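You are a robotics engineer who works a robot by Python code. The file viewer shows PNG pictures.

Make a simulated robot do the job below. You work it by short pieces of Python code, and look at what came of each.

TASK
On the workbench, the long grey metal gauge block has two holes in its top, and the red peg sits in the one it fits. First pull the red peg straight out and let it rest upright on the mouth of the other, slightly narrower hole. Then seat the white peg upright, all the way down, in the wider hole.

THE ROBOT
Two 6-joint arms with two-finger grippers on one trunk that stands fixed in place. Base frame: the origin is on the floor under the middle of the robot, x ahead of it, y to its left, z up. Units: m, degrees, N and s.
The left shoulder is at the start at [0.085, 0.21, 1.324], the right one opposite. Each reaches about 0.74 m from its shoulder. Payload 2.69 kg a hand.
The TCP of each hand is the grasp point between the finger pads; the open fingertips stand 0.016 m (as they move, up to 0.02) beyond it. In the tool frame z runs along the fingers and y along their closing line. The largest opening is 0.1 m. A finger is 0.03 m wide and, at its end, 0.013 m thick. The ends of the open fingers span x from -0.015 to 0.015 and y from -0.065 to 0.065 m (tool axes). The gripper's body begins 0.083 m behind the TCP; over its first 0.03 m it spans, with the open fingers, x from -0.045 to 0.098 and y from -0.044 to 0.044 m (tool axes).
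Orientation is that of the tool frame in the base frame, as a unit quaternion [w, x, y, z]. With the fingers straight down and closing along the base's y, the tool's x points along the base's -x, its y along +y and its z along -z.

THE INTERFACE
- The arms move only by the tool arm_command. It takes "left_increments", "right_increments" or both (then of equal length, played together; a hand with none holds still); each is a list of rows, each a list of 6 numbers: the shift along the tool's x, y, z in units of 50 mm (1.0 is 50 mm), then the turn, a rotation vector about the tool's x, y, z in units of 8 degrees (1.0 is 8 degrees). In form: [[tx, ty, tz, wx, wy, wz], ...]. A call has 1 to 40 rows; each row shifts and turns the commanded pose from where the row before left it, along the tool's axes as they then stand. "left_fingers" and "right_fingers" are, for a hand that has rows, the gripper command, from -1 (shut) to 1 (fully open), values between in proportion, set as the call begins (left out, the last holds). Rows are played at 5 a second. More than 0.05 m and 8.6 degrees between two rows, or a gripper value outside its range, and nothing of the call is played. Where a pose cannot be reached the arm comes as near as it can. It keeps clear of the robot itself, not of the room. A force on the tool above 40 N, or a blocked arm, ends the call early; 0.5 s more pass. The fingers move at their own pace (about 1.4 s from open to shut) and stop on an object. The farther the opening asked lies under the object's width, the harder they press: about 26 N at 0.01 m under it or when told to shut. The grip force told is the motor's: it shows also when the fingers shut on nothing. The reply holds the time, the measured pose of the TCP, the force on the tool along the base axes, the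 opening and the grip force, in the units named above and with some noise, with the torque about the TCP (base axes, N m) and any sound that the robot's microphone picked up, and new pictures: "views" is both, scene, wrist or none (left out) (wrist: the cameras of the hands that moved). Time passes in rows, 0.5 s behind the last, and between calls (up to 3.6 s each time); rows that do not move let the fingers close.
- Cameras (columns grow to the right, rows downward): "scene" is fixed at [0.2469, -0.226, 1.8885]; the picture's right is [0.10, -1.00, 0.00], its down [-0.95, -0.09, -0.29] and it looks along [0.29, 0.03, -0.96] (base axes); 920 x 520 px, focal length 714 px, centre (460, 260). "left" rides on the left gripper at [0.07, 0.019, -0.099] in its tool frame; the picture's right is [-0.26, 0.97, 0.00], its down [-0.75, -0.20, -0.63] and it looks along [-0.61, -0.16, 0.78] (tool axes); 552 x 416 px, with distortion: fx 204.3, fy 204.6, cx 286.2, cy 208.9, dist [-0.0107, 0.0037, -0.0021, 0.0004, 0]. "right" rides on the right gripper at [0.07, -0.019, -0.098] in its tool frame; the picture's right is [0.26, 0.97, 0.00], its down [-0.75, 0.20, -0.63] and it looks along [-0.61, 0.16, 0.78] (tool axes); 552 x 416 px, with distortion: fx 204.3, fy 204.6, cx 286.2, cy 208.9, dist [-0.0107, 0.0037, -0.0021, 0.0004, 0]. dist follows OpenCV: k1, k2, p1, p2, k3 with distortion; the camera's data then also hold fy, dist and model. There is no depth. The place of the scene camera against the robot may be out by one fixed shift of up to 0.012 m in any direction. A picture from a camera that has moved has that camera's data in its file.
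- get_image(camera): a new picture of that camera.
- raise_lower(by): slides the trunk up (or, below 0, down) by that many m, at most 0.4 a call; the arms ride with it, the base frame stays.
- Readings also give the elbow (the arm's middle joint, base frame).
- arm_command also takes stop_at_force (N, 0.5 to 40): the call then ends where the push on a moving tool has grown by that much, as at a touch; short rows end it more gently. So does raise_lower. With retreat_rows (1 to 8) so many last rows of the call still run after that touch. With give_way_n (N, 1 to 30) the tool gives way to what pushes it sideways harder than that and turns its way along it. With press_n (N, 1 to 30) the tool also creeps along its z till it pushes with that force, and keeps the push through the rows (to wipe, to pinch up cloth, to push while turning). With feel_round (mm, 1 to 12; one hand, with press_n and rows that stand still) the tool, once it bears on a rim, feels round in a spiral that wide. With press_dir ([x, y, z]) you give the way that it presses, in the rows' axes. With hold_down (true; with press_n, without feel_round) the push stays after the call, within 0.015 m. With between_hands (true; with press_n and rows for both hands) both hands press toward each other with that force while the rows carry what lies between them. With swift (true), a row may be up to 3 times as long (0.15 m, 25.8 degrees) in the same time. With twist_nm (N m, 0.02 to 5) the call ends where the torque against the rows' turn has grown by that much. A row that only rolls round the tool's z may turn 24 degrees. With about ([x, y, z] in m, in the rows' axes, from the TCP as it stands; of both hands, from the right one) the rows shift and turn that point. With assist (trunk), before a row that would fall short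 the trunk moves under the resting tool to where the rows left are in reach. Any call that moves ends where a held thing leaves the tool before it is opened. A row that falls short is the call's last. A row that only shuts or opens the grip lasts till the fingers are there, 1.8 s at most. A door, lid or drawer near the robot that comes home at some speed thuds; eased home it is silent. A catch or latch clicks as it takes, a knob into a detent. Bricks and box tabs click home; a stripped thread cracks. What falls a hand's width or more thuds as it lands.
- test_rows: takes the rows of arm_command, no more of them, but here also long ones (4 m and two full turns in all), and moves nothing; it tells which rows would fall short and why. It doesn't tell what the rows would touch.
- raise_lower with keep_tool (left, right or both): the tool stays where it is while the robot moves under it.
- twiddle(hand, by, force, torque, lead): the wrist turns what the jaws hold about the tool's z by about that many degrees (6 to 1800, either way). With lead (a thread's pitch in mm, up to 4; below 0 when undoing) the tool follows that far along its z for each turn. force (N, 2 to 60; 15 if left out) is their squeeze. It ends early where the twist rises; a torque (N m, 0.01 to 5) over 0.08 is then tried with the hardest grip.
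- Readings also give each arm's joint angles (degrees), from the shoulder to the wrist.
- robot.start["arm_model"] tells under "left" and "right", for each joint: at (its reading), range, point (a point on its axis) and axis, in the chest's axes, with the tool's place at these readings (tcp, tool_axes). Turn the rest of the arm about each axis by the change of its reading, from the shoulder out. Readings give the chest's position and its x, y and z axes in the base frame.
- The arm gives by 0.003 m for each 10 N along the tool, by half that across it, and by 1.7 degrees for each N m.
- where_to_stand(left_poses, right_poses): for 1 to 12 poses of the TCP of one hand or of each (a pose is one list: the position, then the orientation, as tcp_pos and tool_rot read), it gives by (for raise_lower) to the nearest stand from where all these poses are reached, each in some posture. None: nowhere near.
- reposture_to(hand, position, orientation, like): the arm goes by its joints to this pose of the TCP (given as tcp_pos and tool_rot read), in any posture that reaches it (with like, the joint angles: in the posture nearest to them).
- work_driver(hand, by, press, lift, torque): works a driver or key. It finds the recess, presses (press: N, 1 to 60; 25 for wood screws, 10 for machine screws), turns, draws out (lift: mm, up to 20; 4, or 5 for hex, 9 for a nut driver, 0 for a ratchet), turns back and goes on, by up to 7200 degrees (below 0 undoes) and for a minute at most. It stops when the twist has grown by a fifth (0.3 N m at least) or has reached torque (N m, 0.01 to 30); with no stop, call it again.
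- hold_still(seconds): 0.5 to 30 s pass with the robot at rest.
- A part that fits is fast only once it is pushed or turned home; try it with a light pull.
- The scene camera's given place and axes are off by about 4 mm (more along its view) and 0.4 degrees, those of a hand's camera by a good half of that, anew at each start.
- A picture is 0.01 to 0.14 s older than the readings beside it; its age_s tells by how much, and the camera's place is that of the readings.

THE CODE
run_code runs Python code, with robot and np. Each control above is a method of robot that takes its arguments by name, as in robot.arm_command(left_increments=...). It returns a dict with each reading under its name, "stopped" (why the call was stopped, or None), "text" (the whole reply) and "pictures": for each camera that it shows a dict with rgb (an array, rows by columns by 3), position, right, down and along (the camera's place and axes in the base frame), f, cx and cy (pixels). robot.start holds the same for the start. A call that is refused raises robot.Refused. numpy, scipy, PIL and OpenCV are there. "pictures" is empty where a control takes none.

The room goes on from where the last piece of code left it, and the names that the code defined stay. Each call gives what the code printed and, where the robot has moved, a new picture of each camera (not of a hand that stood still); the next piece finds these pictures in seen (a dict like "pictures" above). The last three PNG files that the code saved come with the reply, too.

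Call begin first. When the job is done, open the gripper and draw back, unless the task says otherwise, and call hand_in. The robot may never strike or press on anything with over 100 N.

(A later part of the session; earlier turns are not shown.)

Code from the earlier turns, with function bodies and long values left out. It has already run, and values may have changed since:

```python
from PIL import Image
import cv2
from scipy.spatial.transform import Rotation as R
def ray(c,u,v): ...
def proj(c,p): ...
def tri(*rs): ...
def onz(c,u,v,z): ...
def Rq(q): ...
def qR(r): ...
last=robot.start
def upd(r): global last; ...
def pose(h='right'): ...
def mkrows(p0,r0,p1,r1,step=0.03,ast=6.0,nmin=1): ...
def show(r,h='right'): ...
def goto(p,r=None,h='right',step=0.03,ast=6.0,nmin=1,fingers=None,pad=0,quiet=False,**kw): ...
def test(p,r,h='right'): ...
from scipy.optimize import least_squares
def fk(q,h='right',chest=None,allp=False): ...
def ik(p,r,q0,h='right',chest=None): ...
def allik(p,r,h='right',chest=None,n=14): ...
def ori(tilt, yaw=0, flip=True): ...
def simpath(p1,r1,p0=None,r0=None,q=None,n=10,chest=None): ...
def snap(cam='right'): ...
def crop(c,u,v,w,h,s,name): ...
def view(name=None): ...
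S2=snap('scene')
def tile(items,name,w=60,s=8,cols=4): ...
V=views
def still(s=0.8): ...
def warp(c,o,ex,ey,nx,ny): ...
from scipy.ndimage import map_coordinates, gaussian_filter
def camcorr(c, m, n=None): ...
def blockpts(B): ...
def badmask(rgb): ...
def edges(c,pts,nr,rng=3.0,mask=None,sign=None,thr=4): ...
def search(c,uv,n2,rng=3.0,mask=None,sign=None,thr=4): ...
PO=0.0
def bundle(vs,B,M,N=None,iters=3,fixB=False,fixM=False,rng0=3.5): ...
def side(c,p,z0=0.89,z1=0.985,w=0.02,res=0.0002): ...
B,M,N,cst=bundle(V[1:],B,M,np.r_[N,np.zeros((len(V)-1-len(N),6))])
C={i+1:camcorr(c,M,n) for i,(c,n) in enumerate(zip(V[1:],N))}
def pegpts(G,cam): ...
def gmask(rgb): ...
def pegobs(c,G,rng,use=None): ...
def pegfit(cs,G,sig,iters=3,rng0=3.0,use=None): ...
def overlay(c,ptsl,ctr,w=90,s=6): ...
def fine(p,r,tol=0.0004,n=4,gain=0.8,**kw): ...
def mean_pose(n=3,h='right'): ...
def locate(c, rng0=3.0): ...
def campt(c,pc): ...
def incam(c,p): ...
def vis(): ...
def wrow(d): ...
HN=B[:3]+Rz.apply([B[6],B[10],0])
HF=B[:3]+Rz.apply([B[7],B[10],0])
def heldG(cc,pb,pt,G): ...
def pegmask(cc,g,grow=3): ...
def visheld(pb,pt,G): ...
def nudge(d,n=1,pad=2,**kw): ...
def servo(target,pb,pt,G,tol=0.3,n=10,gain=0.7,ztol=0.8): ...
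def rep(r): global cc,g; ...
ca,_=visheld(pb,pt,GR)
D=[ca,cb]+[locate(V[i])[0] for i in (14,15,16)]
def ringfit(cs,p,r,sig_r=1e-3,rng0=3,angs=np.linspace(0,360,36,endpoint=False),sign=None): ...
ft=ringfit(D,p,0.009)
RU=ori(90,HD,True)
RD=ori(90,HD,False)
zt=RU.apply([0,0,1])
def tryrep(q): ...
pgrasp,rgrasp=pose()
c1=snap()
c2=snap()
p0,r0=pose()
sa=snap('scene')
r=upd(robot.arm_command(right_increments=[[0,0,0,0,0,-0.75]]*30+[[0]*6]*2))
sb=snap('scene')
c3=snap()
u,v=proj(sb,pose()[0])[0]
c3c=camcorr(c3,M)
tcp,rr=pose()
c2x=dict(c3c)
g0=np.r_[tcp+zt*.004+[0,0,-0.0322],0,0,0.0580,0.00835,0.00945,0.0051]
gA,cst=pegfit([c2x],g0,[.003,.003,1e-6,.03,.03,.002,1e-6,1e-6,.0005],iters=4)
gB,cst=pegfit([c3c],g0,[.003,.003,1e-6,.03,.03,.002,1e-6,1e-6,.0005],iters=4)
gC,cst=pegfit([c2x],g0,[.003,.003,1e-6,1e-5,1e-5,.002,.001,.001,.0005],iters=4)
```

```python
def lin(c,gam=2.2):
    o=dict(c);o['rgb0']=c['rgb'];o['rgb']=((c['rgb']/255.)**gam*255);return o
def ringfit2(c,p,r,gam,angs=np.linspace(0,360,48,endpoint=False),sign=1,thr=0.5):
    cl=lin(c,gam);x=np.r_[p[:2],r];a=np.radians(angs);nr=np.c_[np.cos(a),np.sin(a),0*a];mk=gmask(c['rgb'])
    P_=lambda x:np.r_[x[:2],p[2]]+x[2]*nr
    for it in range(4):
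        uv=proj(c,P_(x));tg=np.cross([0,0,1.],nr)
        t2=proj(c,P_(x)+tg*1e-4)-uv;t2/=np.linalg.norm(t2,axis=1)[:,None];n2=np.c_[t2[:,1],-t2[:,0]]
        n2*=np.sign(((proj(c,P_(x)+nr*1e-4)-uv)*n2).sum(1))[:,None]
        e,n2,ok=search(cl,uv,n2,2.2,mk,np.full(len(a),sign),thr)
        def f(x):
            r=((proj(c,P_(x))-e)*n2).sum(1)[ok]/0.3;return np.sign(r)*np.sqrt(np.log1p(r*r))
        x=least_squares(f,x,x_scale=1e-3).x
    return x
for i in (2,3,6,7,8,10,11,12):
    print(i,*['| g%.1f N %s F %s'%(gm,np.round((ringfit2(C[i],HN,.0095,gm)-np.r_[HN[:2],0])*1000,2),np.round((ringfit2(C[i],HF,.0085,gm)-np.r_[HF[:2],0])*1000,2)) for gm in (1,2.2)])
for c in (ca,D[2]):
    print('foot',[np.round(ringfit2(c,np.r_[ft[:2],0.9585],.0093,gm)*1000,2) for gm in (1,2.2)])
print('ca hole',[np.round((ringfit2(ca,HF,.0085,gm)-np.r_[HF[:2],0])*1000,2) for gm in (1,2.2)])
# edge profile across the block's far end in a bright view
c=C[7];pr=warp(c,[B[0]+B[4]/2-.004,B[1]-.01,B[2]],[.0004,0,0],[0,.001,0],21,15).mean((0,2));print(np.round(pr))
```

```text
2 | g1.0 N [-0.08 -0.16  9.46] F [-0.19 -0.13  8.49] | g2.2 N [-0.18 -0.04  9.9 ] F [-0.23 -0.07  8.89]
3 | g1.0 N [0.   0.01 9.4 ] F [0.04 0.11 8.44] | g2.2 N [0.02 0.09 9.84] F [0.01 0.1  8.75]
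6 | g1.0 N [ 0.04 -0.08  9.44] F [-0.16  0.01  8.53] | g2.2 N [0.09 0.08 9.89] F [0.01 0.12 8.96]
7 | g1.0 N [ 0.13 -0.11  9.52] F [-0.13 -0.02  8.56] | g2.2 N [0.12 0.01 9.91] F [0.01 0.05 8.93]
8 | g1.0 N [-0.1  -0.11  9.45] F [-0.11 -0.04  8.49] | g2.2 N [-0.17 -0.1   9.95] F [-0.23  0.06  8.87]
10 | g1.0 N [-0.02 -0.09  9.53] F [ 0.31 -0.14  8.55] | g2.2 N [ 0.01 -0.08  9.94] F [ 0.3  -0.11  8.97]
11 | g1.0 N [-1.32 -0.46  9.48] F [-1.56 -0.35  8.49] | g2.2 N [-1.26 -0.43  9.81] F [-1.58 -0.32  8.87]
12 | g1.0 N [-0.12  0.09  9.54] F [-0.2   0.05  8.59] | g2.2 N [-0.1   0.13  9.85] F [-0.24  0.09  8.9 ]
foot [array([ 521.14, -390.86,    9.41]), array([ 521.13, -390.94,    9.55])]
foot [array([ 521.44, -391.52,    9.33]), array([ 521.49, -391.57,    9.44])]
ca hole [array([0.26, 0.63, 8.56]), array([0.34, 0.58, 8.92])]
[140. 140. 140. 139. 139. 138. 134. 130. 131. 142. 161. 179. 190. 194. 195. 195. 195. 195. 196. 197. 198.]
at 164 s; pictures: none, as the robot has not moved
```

```python
_cache={}
def linimg(rgb):
    k=id(rgb)
    if k not in _cache:
        if len(_cache)>60:_cache.clear()
        _cache[k]=(rgb,gaussian_filter((rgb/255.)**2.2*255,(0.5,0.5,0)))
    return _cache[k][1]
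def search(c,uv,n2,rng=3.0,mask=None,sign=None,thr=4):
    g=linimg(c['rgb'])
    ss=np.arange(-rng-.75,rng+.76,.05)
    xy=uv[:,None]+ss[None,:,None]*n2[:,None]
    pr=np.stack([map_coordinates(g[...,k],[xy[...,1]-PO,xy[...,0]-PO],order=3,mode='nearest') for k in range(3)],-1)
    d=(pr[:,30:]-pr[:,:-30]);mag=np.linalg.norm(d,axis=2)/1.73
    if sign is not None: mag=np.where((sign[:,None]*d.sum(2)>0)|(sign[:,None]==0),mag,0)
    k=mag.argmax(1);s=ss[15:-15][k];m=mag.max(1)
    e=uv+s[:,None]*n2
    H,W=g.shape[:2]
    ok=(m>0.12*pr.mean((1,2))+0.3)&(k>0)&(k<mag.shape[1]-1)&(e[:,0]>2)&(e[:,0]<W-3)&(e[:,1]>2)&(e[:,1]<H-3)
    if mask is not None:
        ok&=~mask[np.clip(e[:,1].astype(int),0,H-1),np.clip(e[:,0].astype(int),0,W-1)]
    return e,n2,ok
Bold,Mold=B.copy(),M.copy()
B1=B.copy();B1[8]=.0099;B1[9]=.0089
vs=[V[i] for i in (1,2,3,5,6,7,8,9,10,11,12,13,14,15,16,17,18)]
B,M,N,cst=bundle(vs,B1,M,iters=4)
print(cst,'B',B*1000);print('M',M[:3]*1000,np.degrees(M[3:]));print(np.c_[N[:,:3]*1000,np.degrees(N[:,3:])])
Rz=R.from_euler('z',B[3]);HN=B[:3]+Rz.apply([B[6],B[10],0]);HF=B[:3]+Rz.apply([B[7],B[10],0]);print(HN,HF)
goto([0.5184,-0.38,1.0],RU,step=0.01,quiet=True)
goto(HF+[0.0,0.0,0.0322+0.02],RU,step=0.008,pad=2,stop_at_force=5);still();c=view('a.png')
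```

```text
0.23451219990820754 B [ 489.8226 -438.9366  933.9638   -0.0248  168.2356   48.0525  -30.3517   29.5434    9.8869    8.9152   -0.225 ]
M [ 2.6094  1.5699 -0.7951] [0.308  0.027  0.0626]
[[-0.3099  0.3236 -0.1436  0.0025 -0.0476 -0.1366]
 [ 0.0076  0.0672  0.1568 -0.1058 -0.0086 -0.0334]
 [ 0.5368  0.2934 -0.2027  0.0398  0.0182  0.1045]
 [-0.1062 -0.317  -0.8584  0.1045  0.1189 -0.1741]
 [-0.1608 -0.1713  1.2653  0.0351  0.0064 -0.0628]
 [ 0.3964  0.5101 -0.1998 -0.0544  0.1437 -0.0655]
 [-0.1157  0.1408  0.0874 -0.1414 -0.0425 -0.0326]
 [ 0.7687 -0.2098  0.5112 -0.0088  0.0201  0.0859]
 [-0.3362  0.4723 -0.0678 -0.1326 -0.1192  0.0276]
 [ 0.7882  0.1829 -0.176  -0.0175  0.0463  0.1075]
 [-0.2436 -0.0428 -0.2858  0.0503  0.0704  0.1318]
 [-0.1915 -0.94    0.3948  0.1622 -0.0529  0.007 ]
 [-0.9423  0.1577  0.6689 -0.0698 -0.0428 -0.1283]
 [ 0.294  -0.1996 -0.6634  0.0205  0.0001  0.1002]
 [ 0.1209  0.0811 -0.1753 -0.0788  0.0348  0.041 ]
 [-0.0629 -0.1594 -0.1267  0.1405 -0.0094  0.0312]
 [-0.3785 -0.1506 -0.205   0.1306 -0.1291  0.0124]]
[ 0.4595 -0.4392  0.934 ] [ 0.5194 -0.4392  0.934 ]
t 167.8 stopped None pos [0.5192, -0.4385, 0.9887] rot [0.479, 0.52, -0.478, 0.522] F [0.2, -0.3, -0.3] T [0.01, 0.01, -0.02] gap 0.0113 gf 26.1 J [37.0, 12.3, 0.0, 65.0, -76.7, -90.7, -100.9]
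at 169 s; pictures: scene, right, a.png
```

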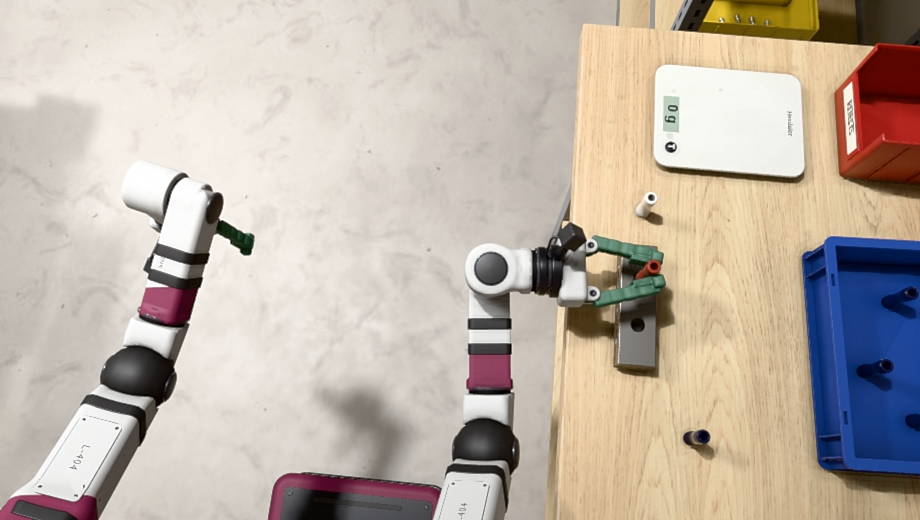

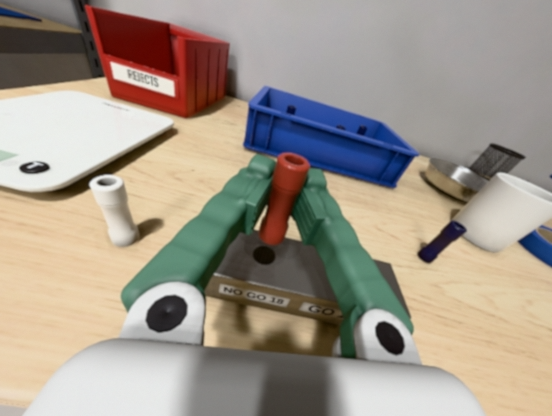

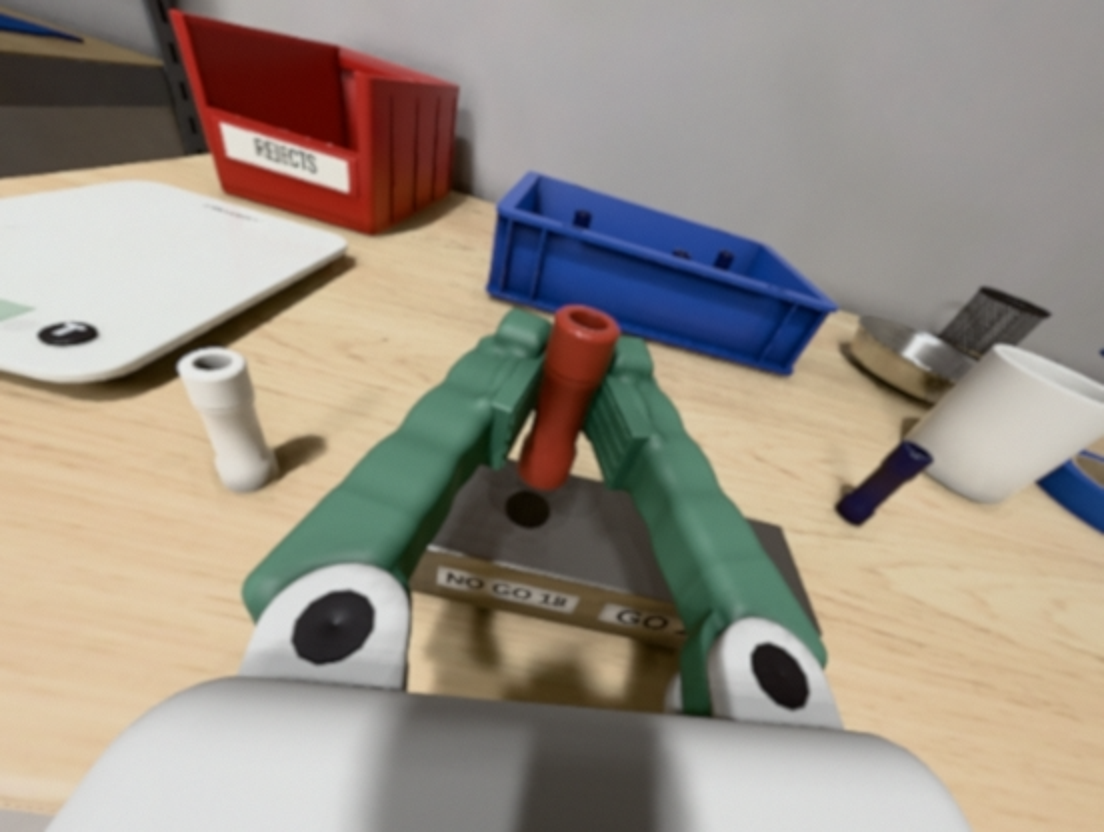

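```python
def meanpic(n=3,cam='right'):
    cs=[snap(cam) for i in range(n)];c=dict(cs[-1]);c['rgb']=np.mean([k['rgb'] for k in cs],0);return c
def u8(c):
    o=dict(c);o['rgb']=np.clip(np.round(c['rgb']),0,255).astype(np.uint8);return o
def makeref(c,n0=None):
    cc,n=locate(c) if n0 is None else (c,None)
    pts,nr,lab=blockpts(B);mk=badmask(c['rgb'])|c.get('mask',False)
    # denser edge samples
    L,W=B[4]/2,B[5]/2;P=[];Nn=[]
    for t in np.linspace(-.97,.97,90):P+=[[t*L,W,0],[t*L,-W,0]];Nn+=[[0,1,0],[0,-1,0]]
    for t in np.linspace(-.9,.9,30):P+=[[L,t*W,0],[-L,t*W,0]];Nn+=[[1,0,0],[-1,0,0]]
    P=np.array(P)+B[:3];Nn=np.array(Nn,float)
    e,n2,ok=edges(cc,P,Nn,2.0,mk)
    E=np.array([onz(cc,u,v,B[2]) for u,v in e[ok]]);En=Nn[ok]
    xs,zs=np.meshgrid(np.arange(B[0]-.06,B[0]+.06,.0007),np.arange(0.905,0.928,.0007))
    Lp=np.c_[xs.ravel(),np.full(xs.size,B[1]+W),zs.ravel()]
    uv=proj(cc,Lp);mk2=cv2.dilate(mk.astype(np.uint8),np.ones((7,7),np.uint8))>0
    keep=~mk2[np.clip(uv[:,1].astype(int),0,415),np.clip(uv[:,0].astype(int),0,551)]
    Lp=Lp[keep];g=gaussian_filter(c['rgb'].astype(float).mean(2),0.7)
    I=map_coordinates(g,[uv[keep,1],uv[keep,0]],order=3)
    return dict(cam=cc,E=E,En=En,Lp=Lp,I=I)
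from scipy.ndimage import spline_filter
def track(c,ref,n=None):
    mk=badmask(c['rgb'])|c.get('mask',False)
    n=np.zeros(6) if n is None else n
    g0=c['rgb'].astype(float).mean(2)
    for it in range(3):
        g=spline_filter(gaussian_filter(g0,1.5 if it==0 else 0.7))
        cc=camcorr(c,M,n)
        e,n2,ok=edges(cc,ref['E'],ref['En'],3.0 if it==0 else 1.3,mk)
        uv=proj(cc,ref['Lp']);keep=~mk[np.clip(uv[:,1].astype(int),0,415),np.clip(uv[:,0].astype(int),0,551)]
        Lp=ref['Lp'][keep];I=ref['I'][keep];xx=(Lp[:,0]-B[0])/.06
        A=np.c_[I,I*xx,I*xx**2,np.ones_like(I),xx,xx**2];Ap=np.linalg.pinv(A)
        def f(x):
            k=camcorr(c,M,x)
            r=((proj(k,ref['E'])-e)*n2).sum(1)[ok]/0.3
            uv=proj(k,Lp);J=map_coordinates(g,[uv[:,1],uv[:,0]],order=3,prefilter=False)
            rl=(J-A@(Ap@J))/12
            r=np.r_[r,rl]
            return np.r_[np.sign(r)*np.sqrt(np.log1p(r*r)),x[:3]/.0007,x[3:]/.002]
        n=least_squares(f,n,x_scale=1e-3,diff_step=None,max_nfev=12).x
    return camcorr(c,M,n),n
cr=meanpic(4)
REF=makeref(cr);k=REF['cam'];print(len(REF['E']),len(REF['Lp']))
h=ringfit2(k,HF,.0089,1);print('hole',(h[:2]-HF[:2])*1000,h[2]*1000)
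im=overlay(u8(k),[(REF['E'],(255,255,0)),(REF['Lp'][::7],(255,0,255)),(np.r_[h[:2],HF[2]]+h[2]*np.c_[np.cos(np.arange(24)/24*6.283),np.sin(np.arange(24)/24*6.283),np.zeros(24)],(0,255,255))],HF+[-.03,0,0],w=240,s=5)
Image.fromarray(im).save('a.png')
```

```text
50 4179
hole [-0.0074  0.2198] 8.965213537302526
at 169 s; pictures: a.png
```

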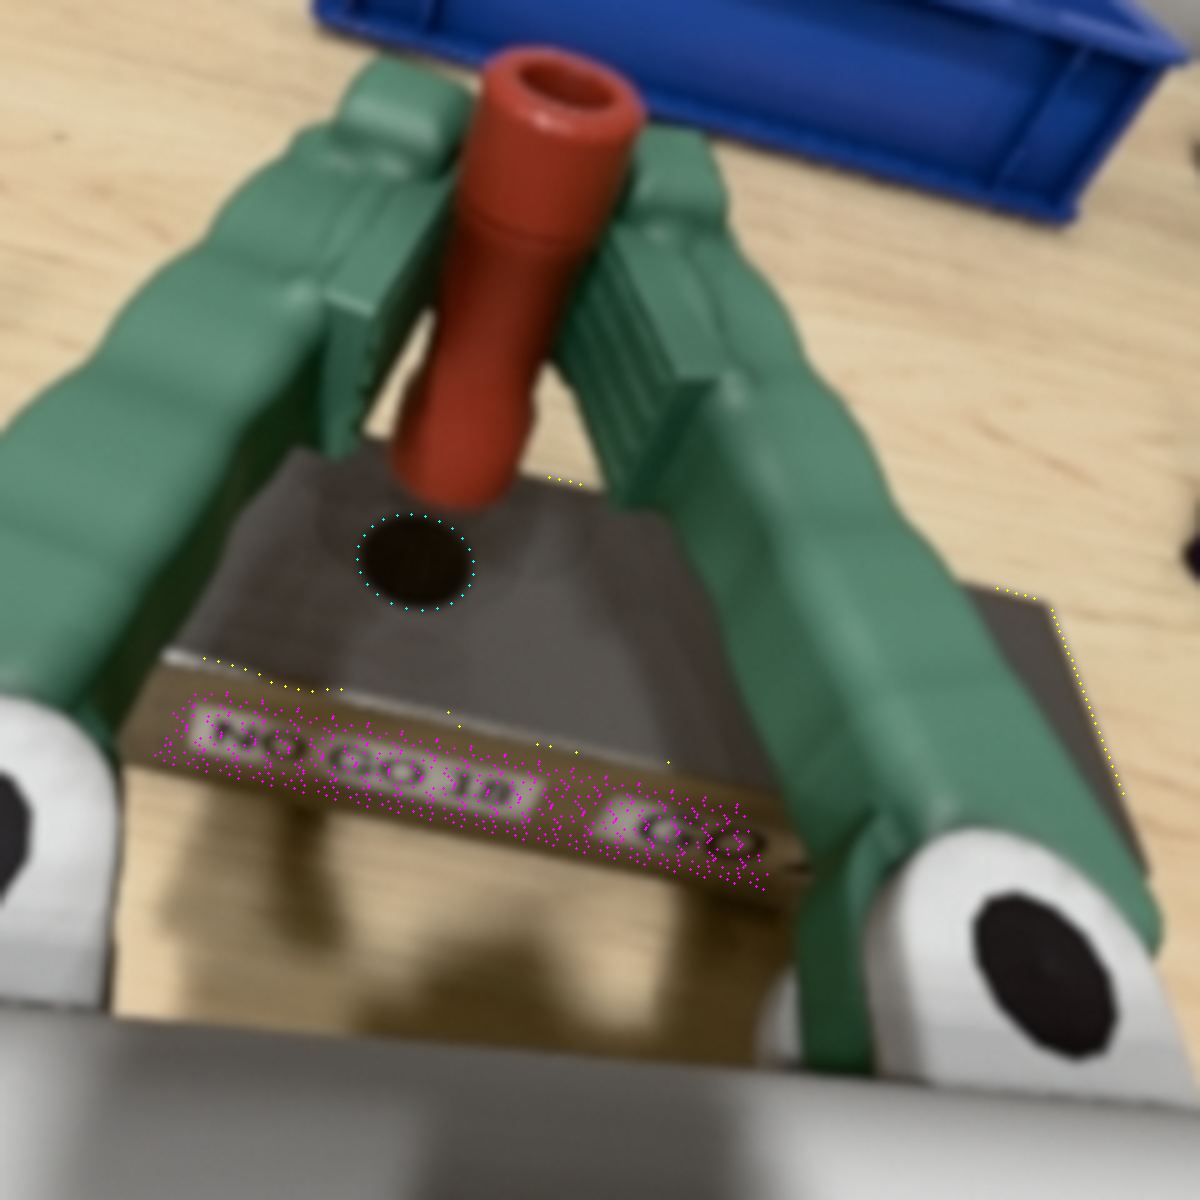

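```python
kp=REF['En'][:,1]<0.5;REF['E']=REF['E'][kp];REF['En']=REF['En'][kp]
HR=np.r_[h[:2],HF[2]]
FIL=0.0005
def footpts(b,cam,r=0.0095,ax=np.array([0,0,1.])):
    d=np.array(cam)-b;d-=ax*(d@ax);Dh=np.linalg.norm(d);d/=Dh;s=np.cross(ax,d)
    pts=[];tg=[];nr=[]
    for a in np.radians(np.linspace(-75,75,31)):
        n=np.cos(a)*d+np.sin(a)*s;t=np.cross(ax,n);p=b+ax*FIL+(r-FIL)*n
        m=np.cross(t,np.array(cam)-p);m/=np.linalg.norm(m);m*=np.sign(m@n)
        pts.append(p+m*FIL);tg.append(t);nr.append(m)
    a0=np.arccos(r/Dh)
    for a in (a0,-a0):
        n=np.cos(a)*d+np.sin(a)*s
        for hh in np.linspace(.0015,.0095,9):pts.append(b+ax*hh+r*n);nr.append(n);tg.append(ax)
    return np.array(pts),np.array(tg),np.array(nr)
def footfit(c,b,free_r=False,rng0=3.0):
    x=np.r_[b[:2],0.0095];z=b[2]
    gm=cv2.erode(gmask(c['rgb']).astype(np.uint8),np.ones((3,3),np.uint8))>0
    for it in range(4):
        pts,tg,nr=footpts(np.r_[x[:2],z],c['position'],x[2])
        uv=proj(c,pts);t2=proj(c,pts+tg*1e-4)-uv;t2/=np.linalg.norm(t2,axis=1)[:,None]
        n2=np.c_[t2[:,1],-t2[:,0]];n2*=np.sign(((proj(c,pts+nr*1e-4)-uv)*n2).sum(1))[:,None]
        e,n2,ok=search(c,uv,n2,rng0 if it==0 else 1.5,gm)
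        def f(x):
            r=((proj(c,footpts(np.r_[x[:2],z],c['position'],x[2])[0])-e)*n2).sum(1)[ok]/0.3
            return np.r_[np.sign(r)*np.sqrt(np.log1p(r*r)),(x[2]-.0095)/(1e-3 if free_r else 1e-6)]
        s=least_squares(f,x,x_scale=1e-3);x=s.x
    return np.r_[x[:2],z],x[2],s.cost/ok.sum()
TC=np.mean([incam(camcorr(c,M,n),c['tcp']) for c,n in zip(vs,N)],0);print('TC',TC*1000)
tv=campt(k,TC);print('tcp',tv*1000)
b0=tv+[0,-.002,-.0322]
k2=dict(k);k2['rgb']=c2['rgb']
for kk in (k,k2):
    for fr in (False,True):
        b,rr_,cst=footfit(kk,b0,fr);print((b-tv)*1000,rr_*1000,cst)
b=footfit(k,b0)[0];pbF=incam(k,b)
Image.fromarray(np.hstack([overlay(u8(kk),[(footpts(b,kk['position'])[0],(0,255,255))],b+[0,0,.003],w=60,s=12) for kk in (k,k2)])).save('a.png')
def where(n=1):
    c=meanpic(n);k,nn=track(c,REF);return k,campt(k,pbF)
nudge((HR+[0,0,0.006]-b)*1000,n=6,stop_at_force=4)
k,b=where(3);print('foot',(b-HR)*1000,'refit',(footfit(k,b)[0]-HR)*1000)
```

```text
TC [ -2.2728  -6.381  122.377 ]
tcp [ 518.5765 -438.8415  988.6638]
[  0.0435  -1.0933 -32.2   ] 9.499987720114136 0.11416278298547781
[  0.0454  -1.0385 -32.2   ] 9.461746515602371 0.10485290864895402
[  0.057   -0.9929 -32.2   ] 9.499967610199935 0.08114895236542675
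[  0.0659  -0.8455 -32.2   ] 9.405143200192475 0.04268343695509706
foot [-0.0971  0.6687  5.1768] refit [0.239  0.422  5.1768]
at 171 s; pictures: scene, right, a.png
```

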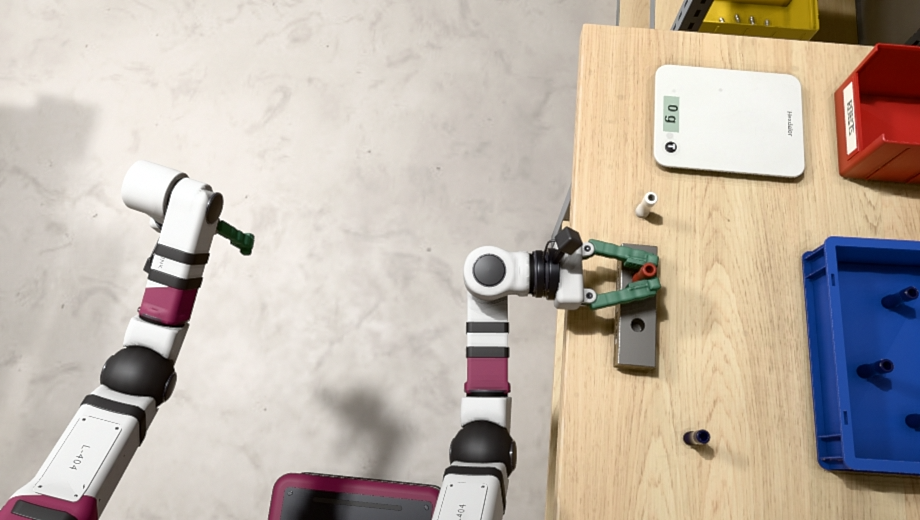

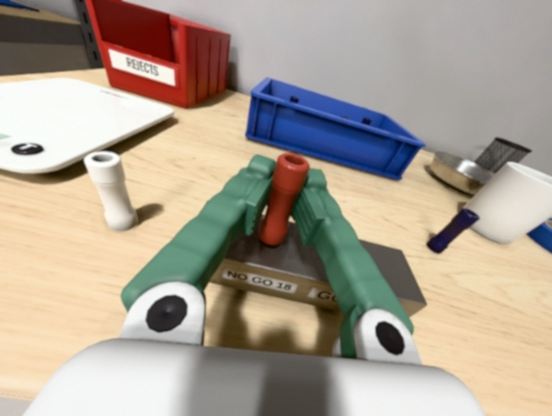

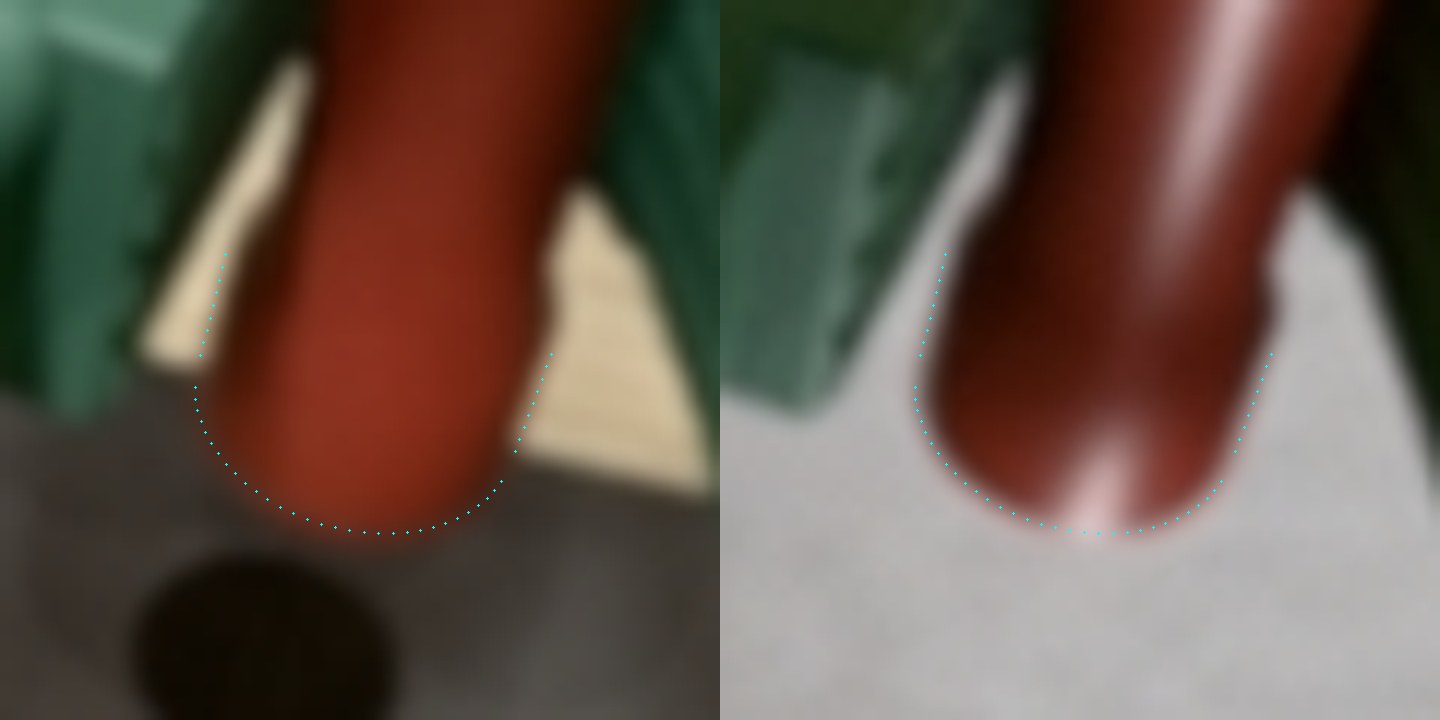

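```python
pbF=(incam(REF['cam'],footfit(REF['cam'],b0)[0])+incam(REF['cam'],footfit(k2,b0)[0]))/2
print('near arc of hole',(ringfit2(k,HR,.00895,1,angs=np.linspace(20,160,20))-np.r_[HR[:2],0])*1000)
nudge((HR+[0.022,0,0.004]-b)*1000,n=6,stop_at_force=4)
def MF(r):return np.array(r['right_mean force'])
for i in range(12):
    r=nudge([0,0,-0.6],pad=6);k,b=where()
    print(np.round((b-HR)*1000,2),MF(r),r['right_torque'])
    if MF(r)[2]>2.5:break
k,b=where(4)
h2=ringfit2(k,HR,.00895,1);print('hole',(h2-np.r_[HR[:2],0])*1000,'foot',(b-HR)*1000,'refit',(footfit(k,b)[0]-HR)*1000)
Image.fromarray(overlay(u8(k),[(footpts(b,k['position'])[0],(0,255,255)),(HR+.009*np.c_[np.cos(np.arange(24)/24*6.283),np.sin(np.arange(24)/24*6.283),np.zeros(24)],(255,255,0))],b+[-.008,0,.003],w=100,s=10)).save('a.png')
```

```text
near arc of hole [ 0.7011 -1.2217 10.6901]
[21.96  4.51  2.89] [-0.06  0.07 -0.02] [-0.02, -0.01, 0.0]
[21.94 -0.77  3.06] [0.07 0.28 0.1 ] [0.0, 0.01, 0.01]
[22.34 -1.02  2.31] [ 0.03  0.16 -0.11] [0.03, 0.0, 0.02]
[22.53 -1.09  2.07] [ 0.21 -0.11 -0.38] [0.01, 0.04, 0.03]
[22.56 -1.08  2.05] [ 0.14 -0.18 -0.22] [-0.02, -0.01, -0.04]
[22.55 -1.08  2.07] [ 0.14 -0.16 -0.31] [-0.01, 0.07, 0.01]
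[19.44  1.59 -1.98] [-0.03 -0.07  0.18] [-0.01, 0.02, 0.01]
[19.5   1.58 -1.92] [-0.21 -0.11 -0.28] [0.01, -0.01, -0.02]
[20.19  1.86 -1.74] [ 0.21 -0.38  2.07] [0.0, -0.01, -0.01]
[20.14  1.91 -1.75] [ 0.64 -0.71  3.36] [-0.06, -0.03, 0.03]
hole [-1.5752  5.0469  8.2682] foot [20.1366  1.9262 -1.749 ] refit [20.4549  1.2857 -1.749 ]
at 188 s; pictures: scene, right, a.png
```

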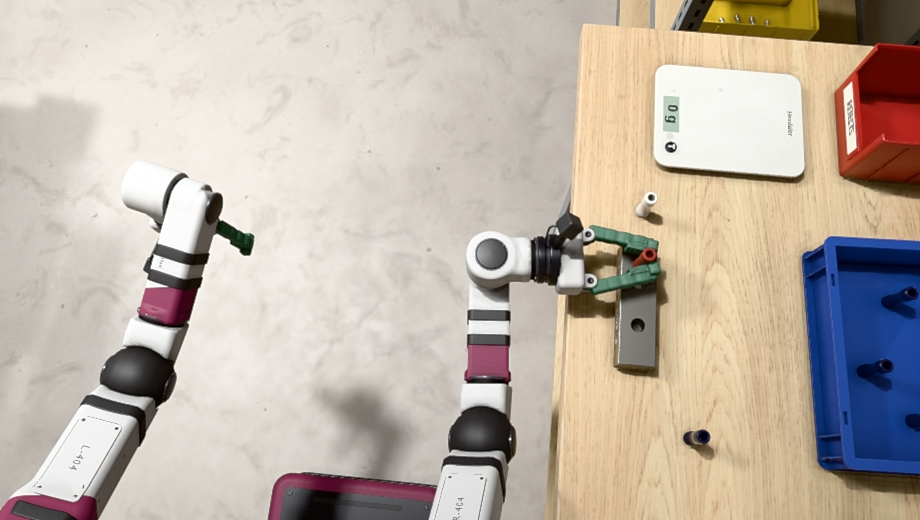

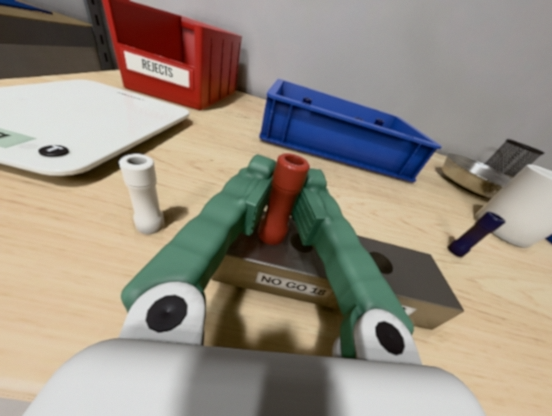

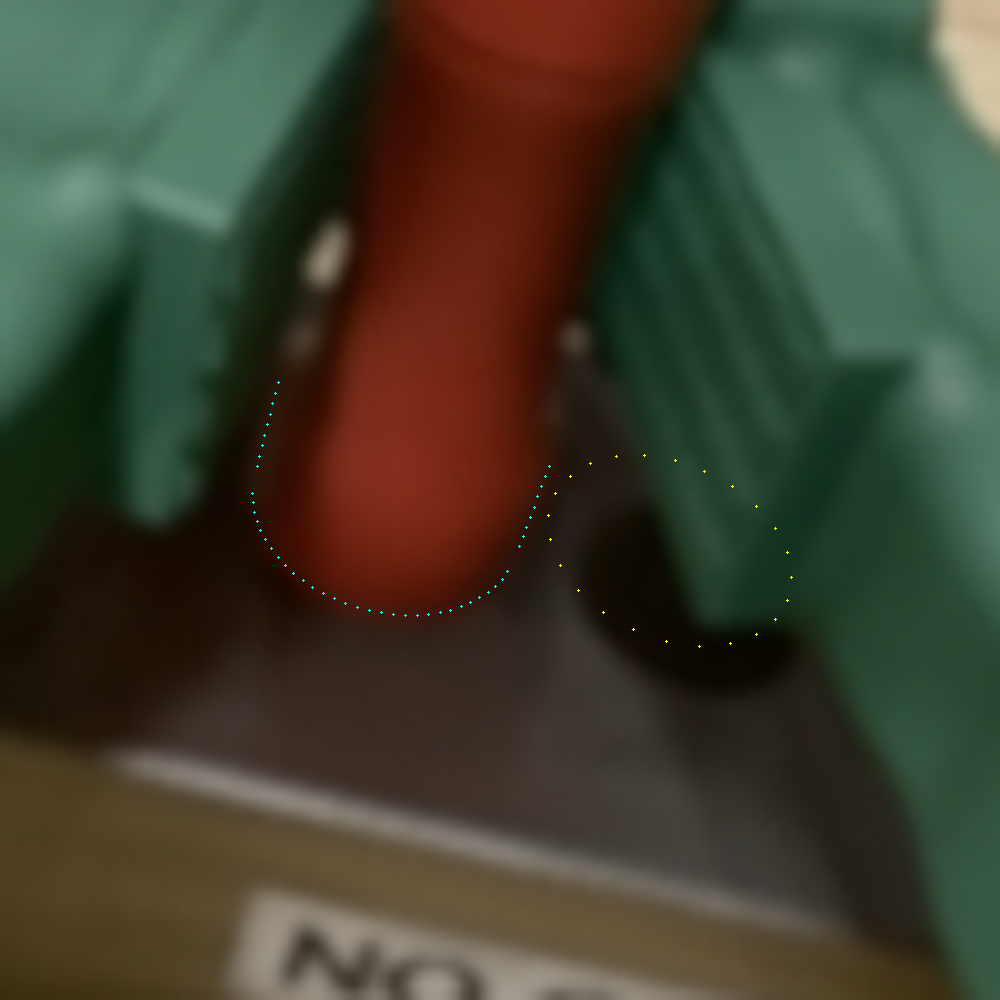

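```python
cflat=meanpic(4);print(last['right_tcp_pos'])
r=nudge([0,0,1.5],pad=4);print(MF(r))
k0=camcorr(cflat,M)
print('reading only',(campt(k0,pbF)-HR)*1000)
kt,n=track(cflat,REF);print(n[:3]*1000,np.degrees(n[3:]))
W=B[5]/2
def sidew(k): return warp(u8(k),[B[0]+.09,B[1]+W,0.94],[-.00015,0,0],[0,0,-.00015],1200,300)
Image.fromarray(np.vstack([sidew(REF['cam']),sidew(k0),sidew(kt)])).save('a.png')
```

```text
[0.542, -0.4373, 0.9638]
[-0.13 -0.41  0.68]
reading only [21.0271  1.2883 -1.7998]
[ 0.4401  0.7591 -0.5084] [ 0.0765  0.1488 -0.0168]
at 189 s; pictures: scene, right, a.png
```

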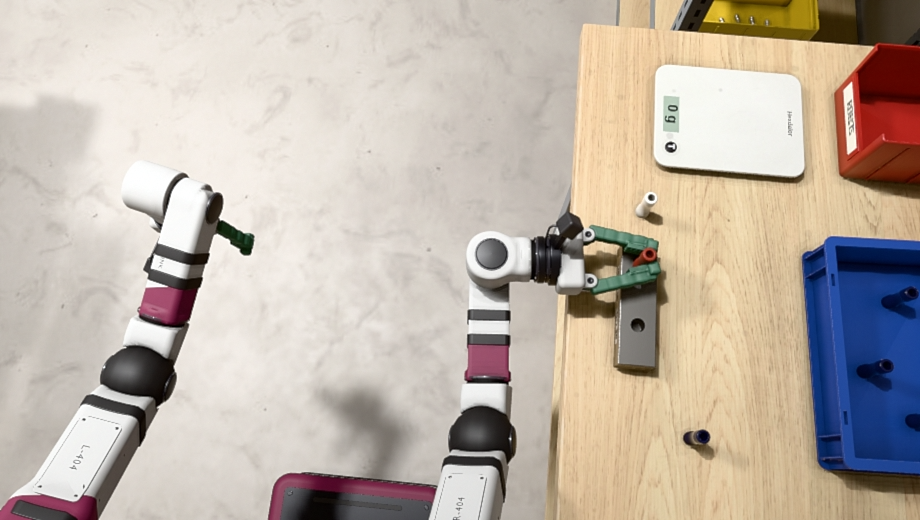

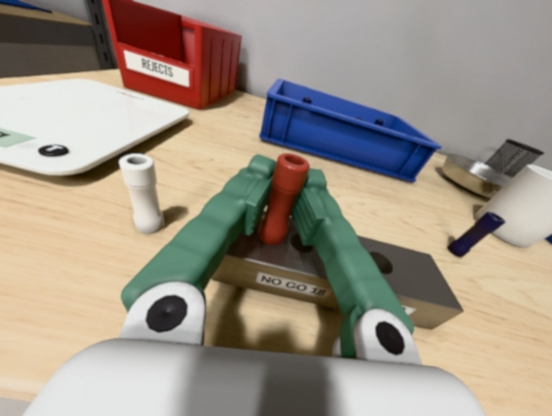

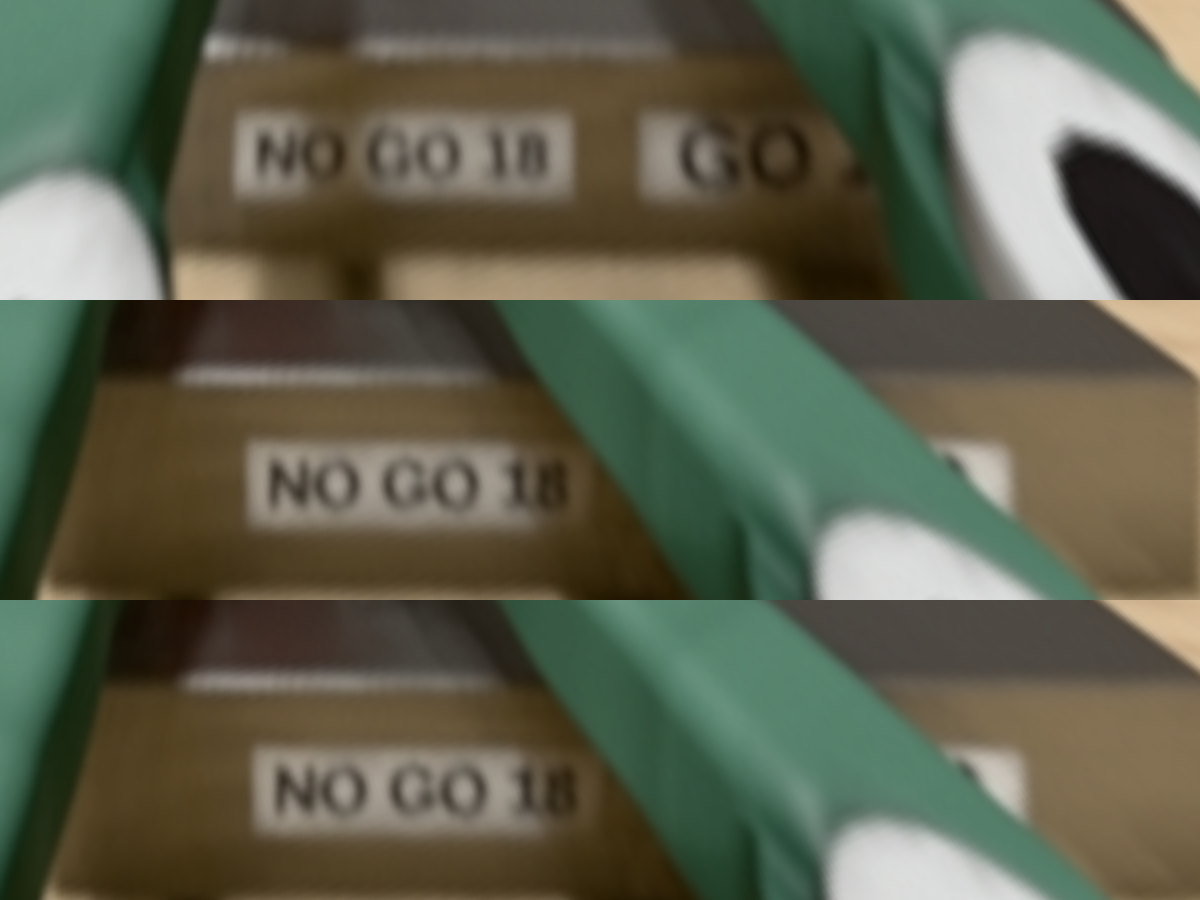

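```python
S3=meanpic(3,'scene')
def cmp(a,b,box):
    u0,v0,u1,v1=box
    A=a['rgb'][v0:v1,u0:u1].astype(np.float32).mean(2);Bb=b['rgb'][v0:v1,u0:u1].astype(np.float32).mean(2)
    w=np.eye(2,3,dtype=np.float32)
    _,w=cv2.findTransformECC(A,Bb,w,cv2.MOTION_TRANSLATION,(3,100,1e-6),None,1);return w[:,2]
for nm,box in (('block end',(605,340,662,380)),('near hole',(625,313,650,338)),('white',(630,186,662,222)),('scale',(650,60,700,180))):
    print(nm,cmp(S2,S3,box),cmp(sb,S3,box))
tile([(u8(S2),637,345),(u8(sb),637,345),(u8(S3),637,345)],'a.png',w=70,s=8,cols=3)
for kk in (camcorr(cr,M),k0):
    print(kk['position'],kk['along'],kk['right'])
    print([np.round(onz(kk,*uv,0.9585),4) for uv in ([(107.5,180.5)] if kk is not k0 else [(136,160)])])
print(cr['position'],cflat['position'],last['chest position'],last['chest axes'])
```

```text
block end [-1.0188 -0.0668] [0.0375 0.0447]
near hole [ 0.2894 -0.0322] [ 0.0189 -0.0322]
white [-0.0159 -0.0187] [-0.0063 -0.0207]
scale [ 0.004  -0.0104] [-0.0037 -0.0028]
[ 0.5259 -0.3373  1.0566] [-0.0948 -0.7916 -0.6036] [-0.9631 -0.0805  0.2569]
[array([ 0.6324, -0.446 ,  0.9585])]
[ 0.5472 -0.336   1.0339] [-0.0873 -0.7932 -0.6026] [-0.9628 -0.0881  0.2554]
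[array([ 0.6317, -0.4436,  0.9585])]
[ 0.5287 -0.3387  1.0566] [ 0.55   -0.3373  1.0339] [-0.0007, -0.0002, 1.1192] [[1.0, 0.0, -0.0001], [0.0, 1.0, 0.0], [0.0001, 0.0, 1.0]]
at 189 s; pictures: a.png
```

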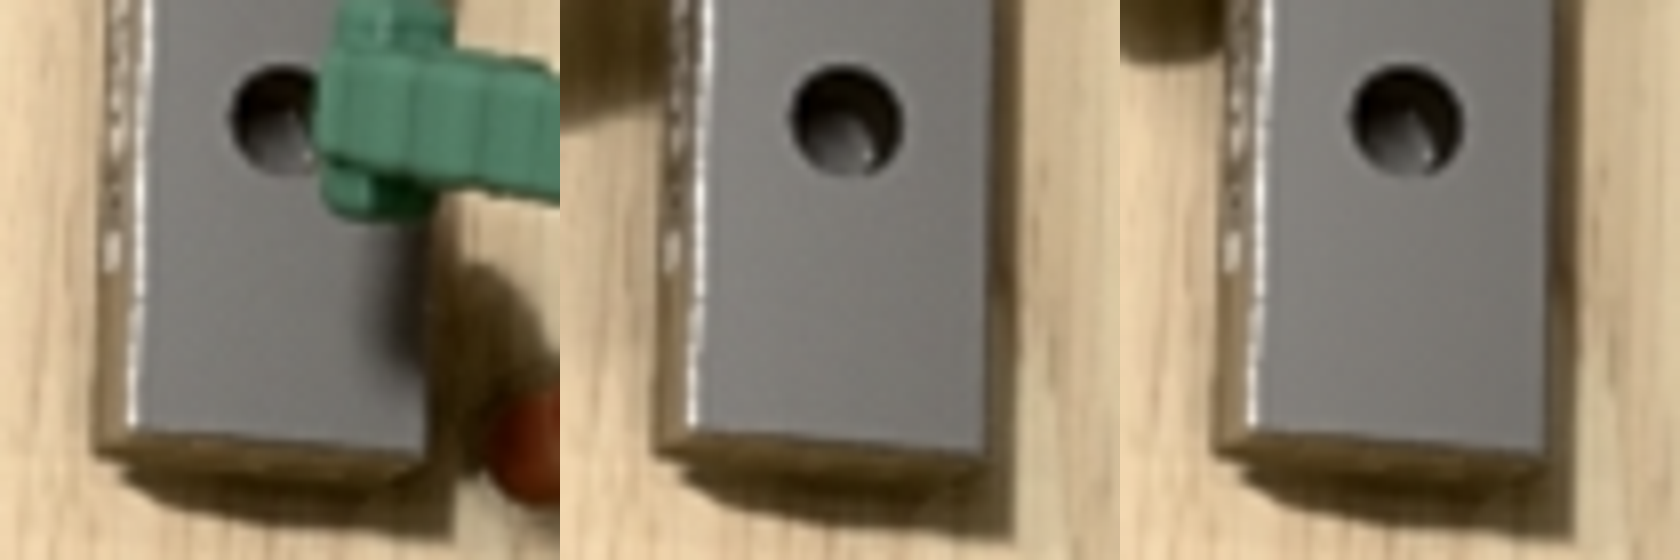

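```python
def hp(c,s=0.7):
    g=np.log(gaussian_filter(c['rgb'].astype(float).mean(2),s)+8)
    return g-gaussian_filter(g,3.0)
LX0,LX1,LZ0,LZ1=0.4925,0.5465,0.9080,0.9255
def labgrid(pad=0,st=0.0005):
    xs,zs=np.meshgrid(np.arange(LX0-pad,LX1+pad+1e-9,st),np.arange(LZ0-pad,LZ1+pad+1e-9,st))
    return np.stack([xs,np.full_like(xs,B[1]+B[5]/2),zs],-1)
def samp(g,k,P,**kw):
    uv=proj(k,P.reshape(-1,3));return map_coordinates(g,[uv[:,1],uv[:,0]],order=3,**kw).reshape(P.shape[:-1])
def setref(ref):
    ref['P']=labgrid();ref['T']=samp(hp(ref['cam']),ref['cam'],ref['P'])
setref(REF)
def track(c,ref,verbose=False):
    mk=badmask(c['rgb'])|c.get('mask',False);mk2=cv2.dilate(mk.astype(np.uint8),np.ones((5,5),np.uint8))>0
    g=hp(c);k=camcorr(c,M)
    big=samp(g,k,labgrid(0.008)).astype(np.float32)
    sc=cv2.matchTemplate(big,ref['T'].astype(np.float32),cv2.TM_CCOEFF_NORMED)
    j,i=np.unravel_index(sc.argmax(),sc.shape)
    sh=-np.array([(i-16)*.0005,0,(j-16)*.0005])
    # split the vertical shift between y and z
    sh=np.array([sh[0],-sh[2]*0.45,sh[2]*0.4])
    n=np.r_[np.stack([k['right'],k['down'],k['along']])@sh,0,0,0]
    gs=spline_filter(g);P=ref['P'].reshape(-1,3)[::2];T=ref['T'].ravel()[::2]
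    for it in range(3):
        cc=camcorr(c,M,n)
        e,n2,ok=edges(cc,ref['E'],ref['En'],3.0 if it<2 else 1.3,mk)
        if it==0: ok=ok&False
        uv=proj(cc,P);keep=~mk2[np.clip(uv[:,1].astype(int),0,415),np.clip(uv[:,0].astype(int),0,551)]
        Pk=P[keep];Tk=T[keep];A=np.c_[Tk,np.ones_like(Tk)];Ap=np.linalg.pinv(A)
        def f(x):
            k=camcorr(c,M,x)
            r=((proj(k,ref['E'])-e)*n2).sum(1)[ok]/0.25
            J=samp(gs,k,Pk,prefilter=False);rl=(J-Tk)/0.12
            r=np.r_[r,rl]
            return np.r_[np.sign(r)*np.sqrt(np.log1p(r*r)),x[:3]/.0015,x[3:]/.002]
        s=least_squares(f,n,x_scale=1e-3,max_nfev=15);n=s.x
    if verbose:print('ncc',sc.max(),'n',n[:3]*1000,np.degrees(n[3:]),'edges',ok.sum(),s.cost/len(s.fun))
    return camcorr(c,M,n),n
track(cr,REF,True)
kt,n=track(cflat,REF,True);print('foot',(campt(kt,pbF)-HR)*1000)
circ=HR+.009*np.c_[np.cos(np.arange(24)/24*6.283),np.sin(np.arange(24)/24*6.283),np.zeros(24)]
print('hole',(ringfit2(kt,HR,.00895,1)-np.r_[HR[:2],0])*1000)
k,b=where(2);print('foot now',(b-HR)*1000)
Image.fromarray(np.vstack([sidew(REF['cam']),sidew(kt),sidew(k)])).save('a.png')
Image.fromarray(overlay(u8(kt),[(footpts(campt(kt,pbF),kt['position'])[0],(0,255,255)),(circ,(255,255,0))],b+[-.008,0,.003],w=100,s=10)).save('b.png')
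```

```text
ncc 0.9729365 n [-0.0531 -1.8938 -0.1903] [0.0795 0.0187 0.012 ] edges 33 0.0007097675866041743
ncc 0.82604194 n [-1.4101 -2.7614  0.1484] [ 0.0554  0.0974 -0.1694] edges 29 0.09010872997819218
foot [22.822  -0.4961 -0.0374]
hole [0.4956 0.2956 8.8796]
foot now [22.811  -0.4676 -0.0017]
at 189 s; pictures: a.png, b.png
```

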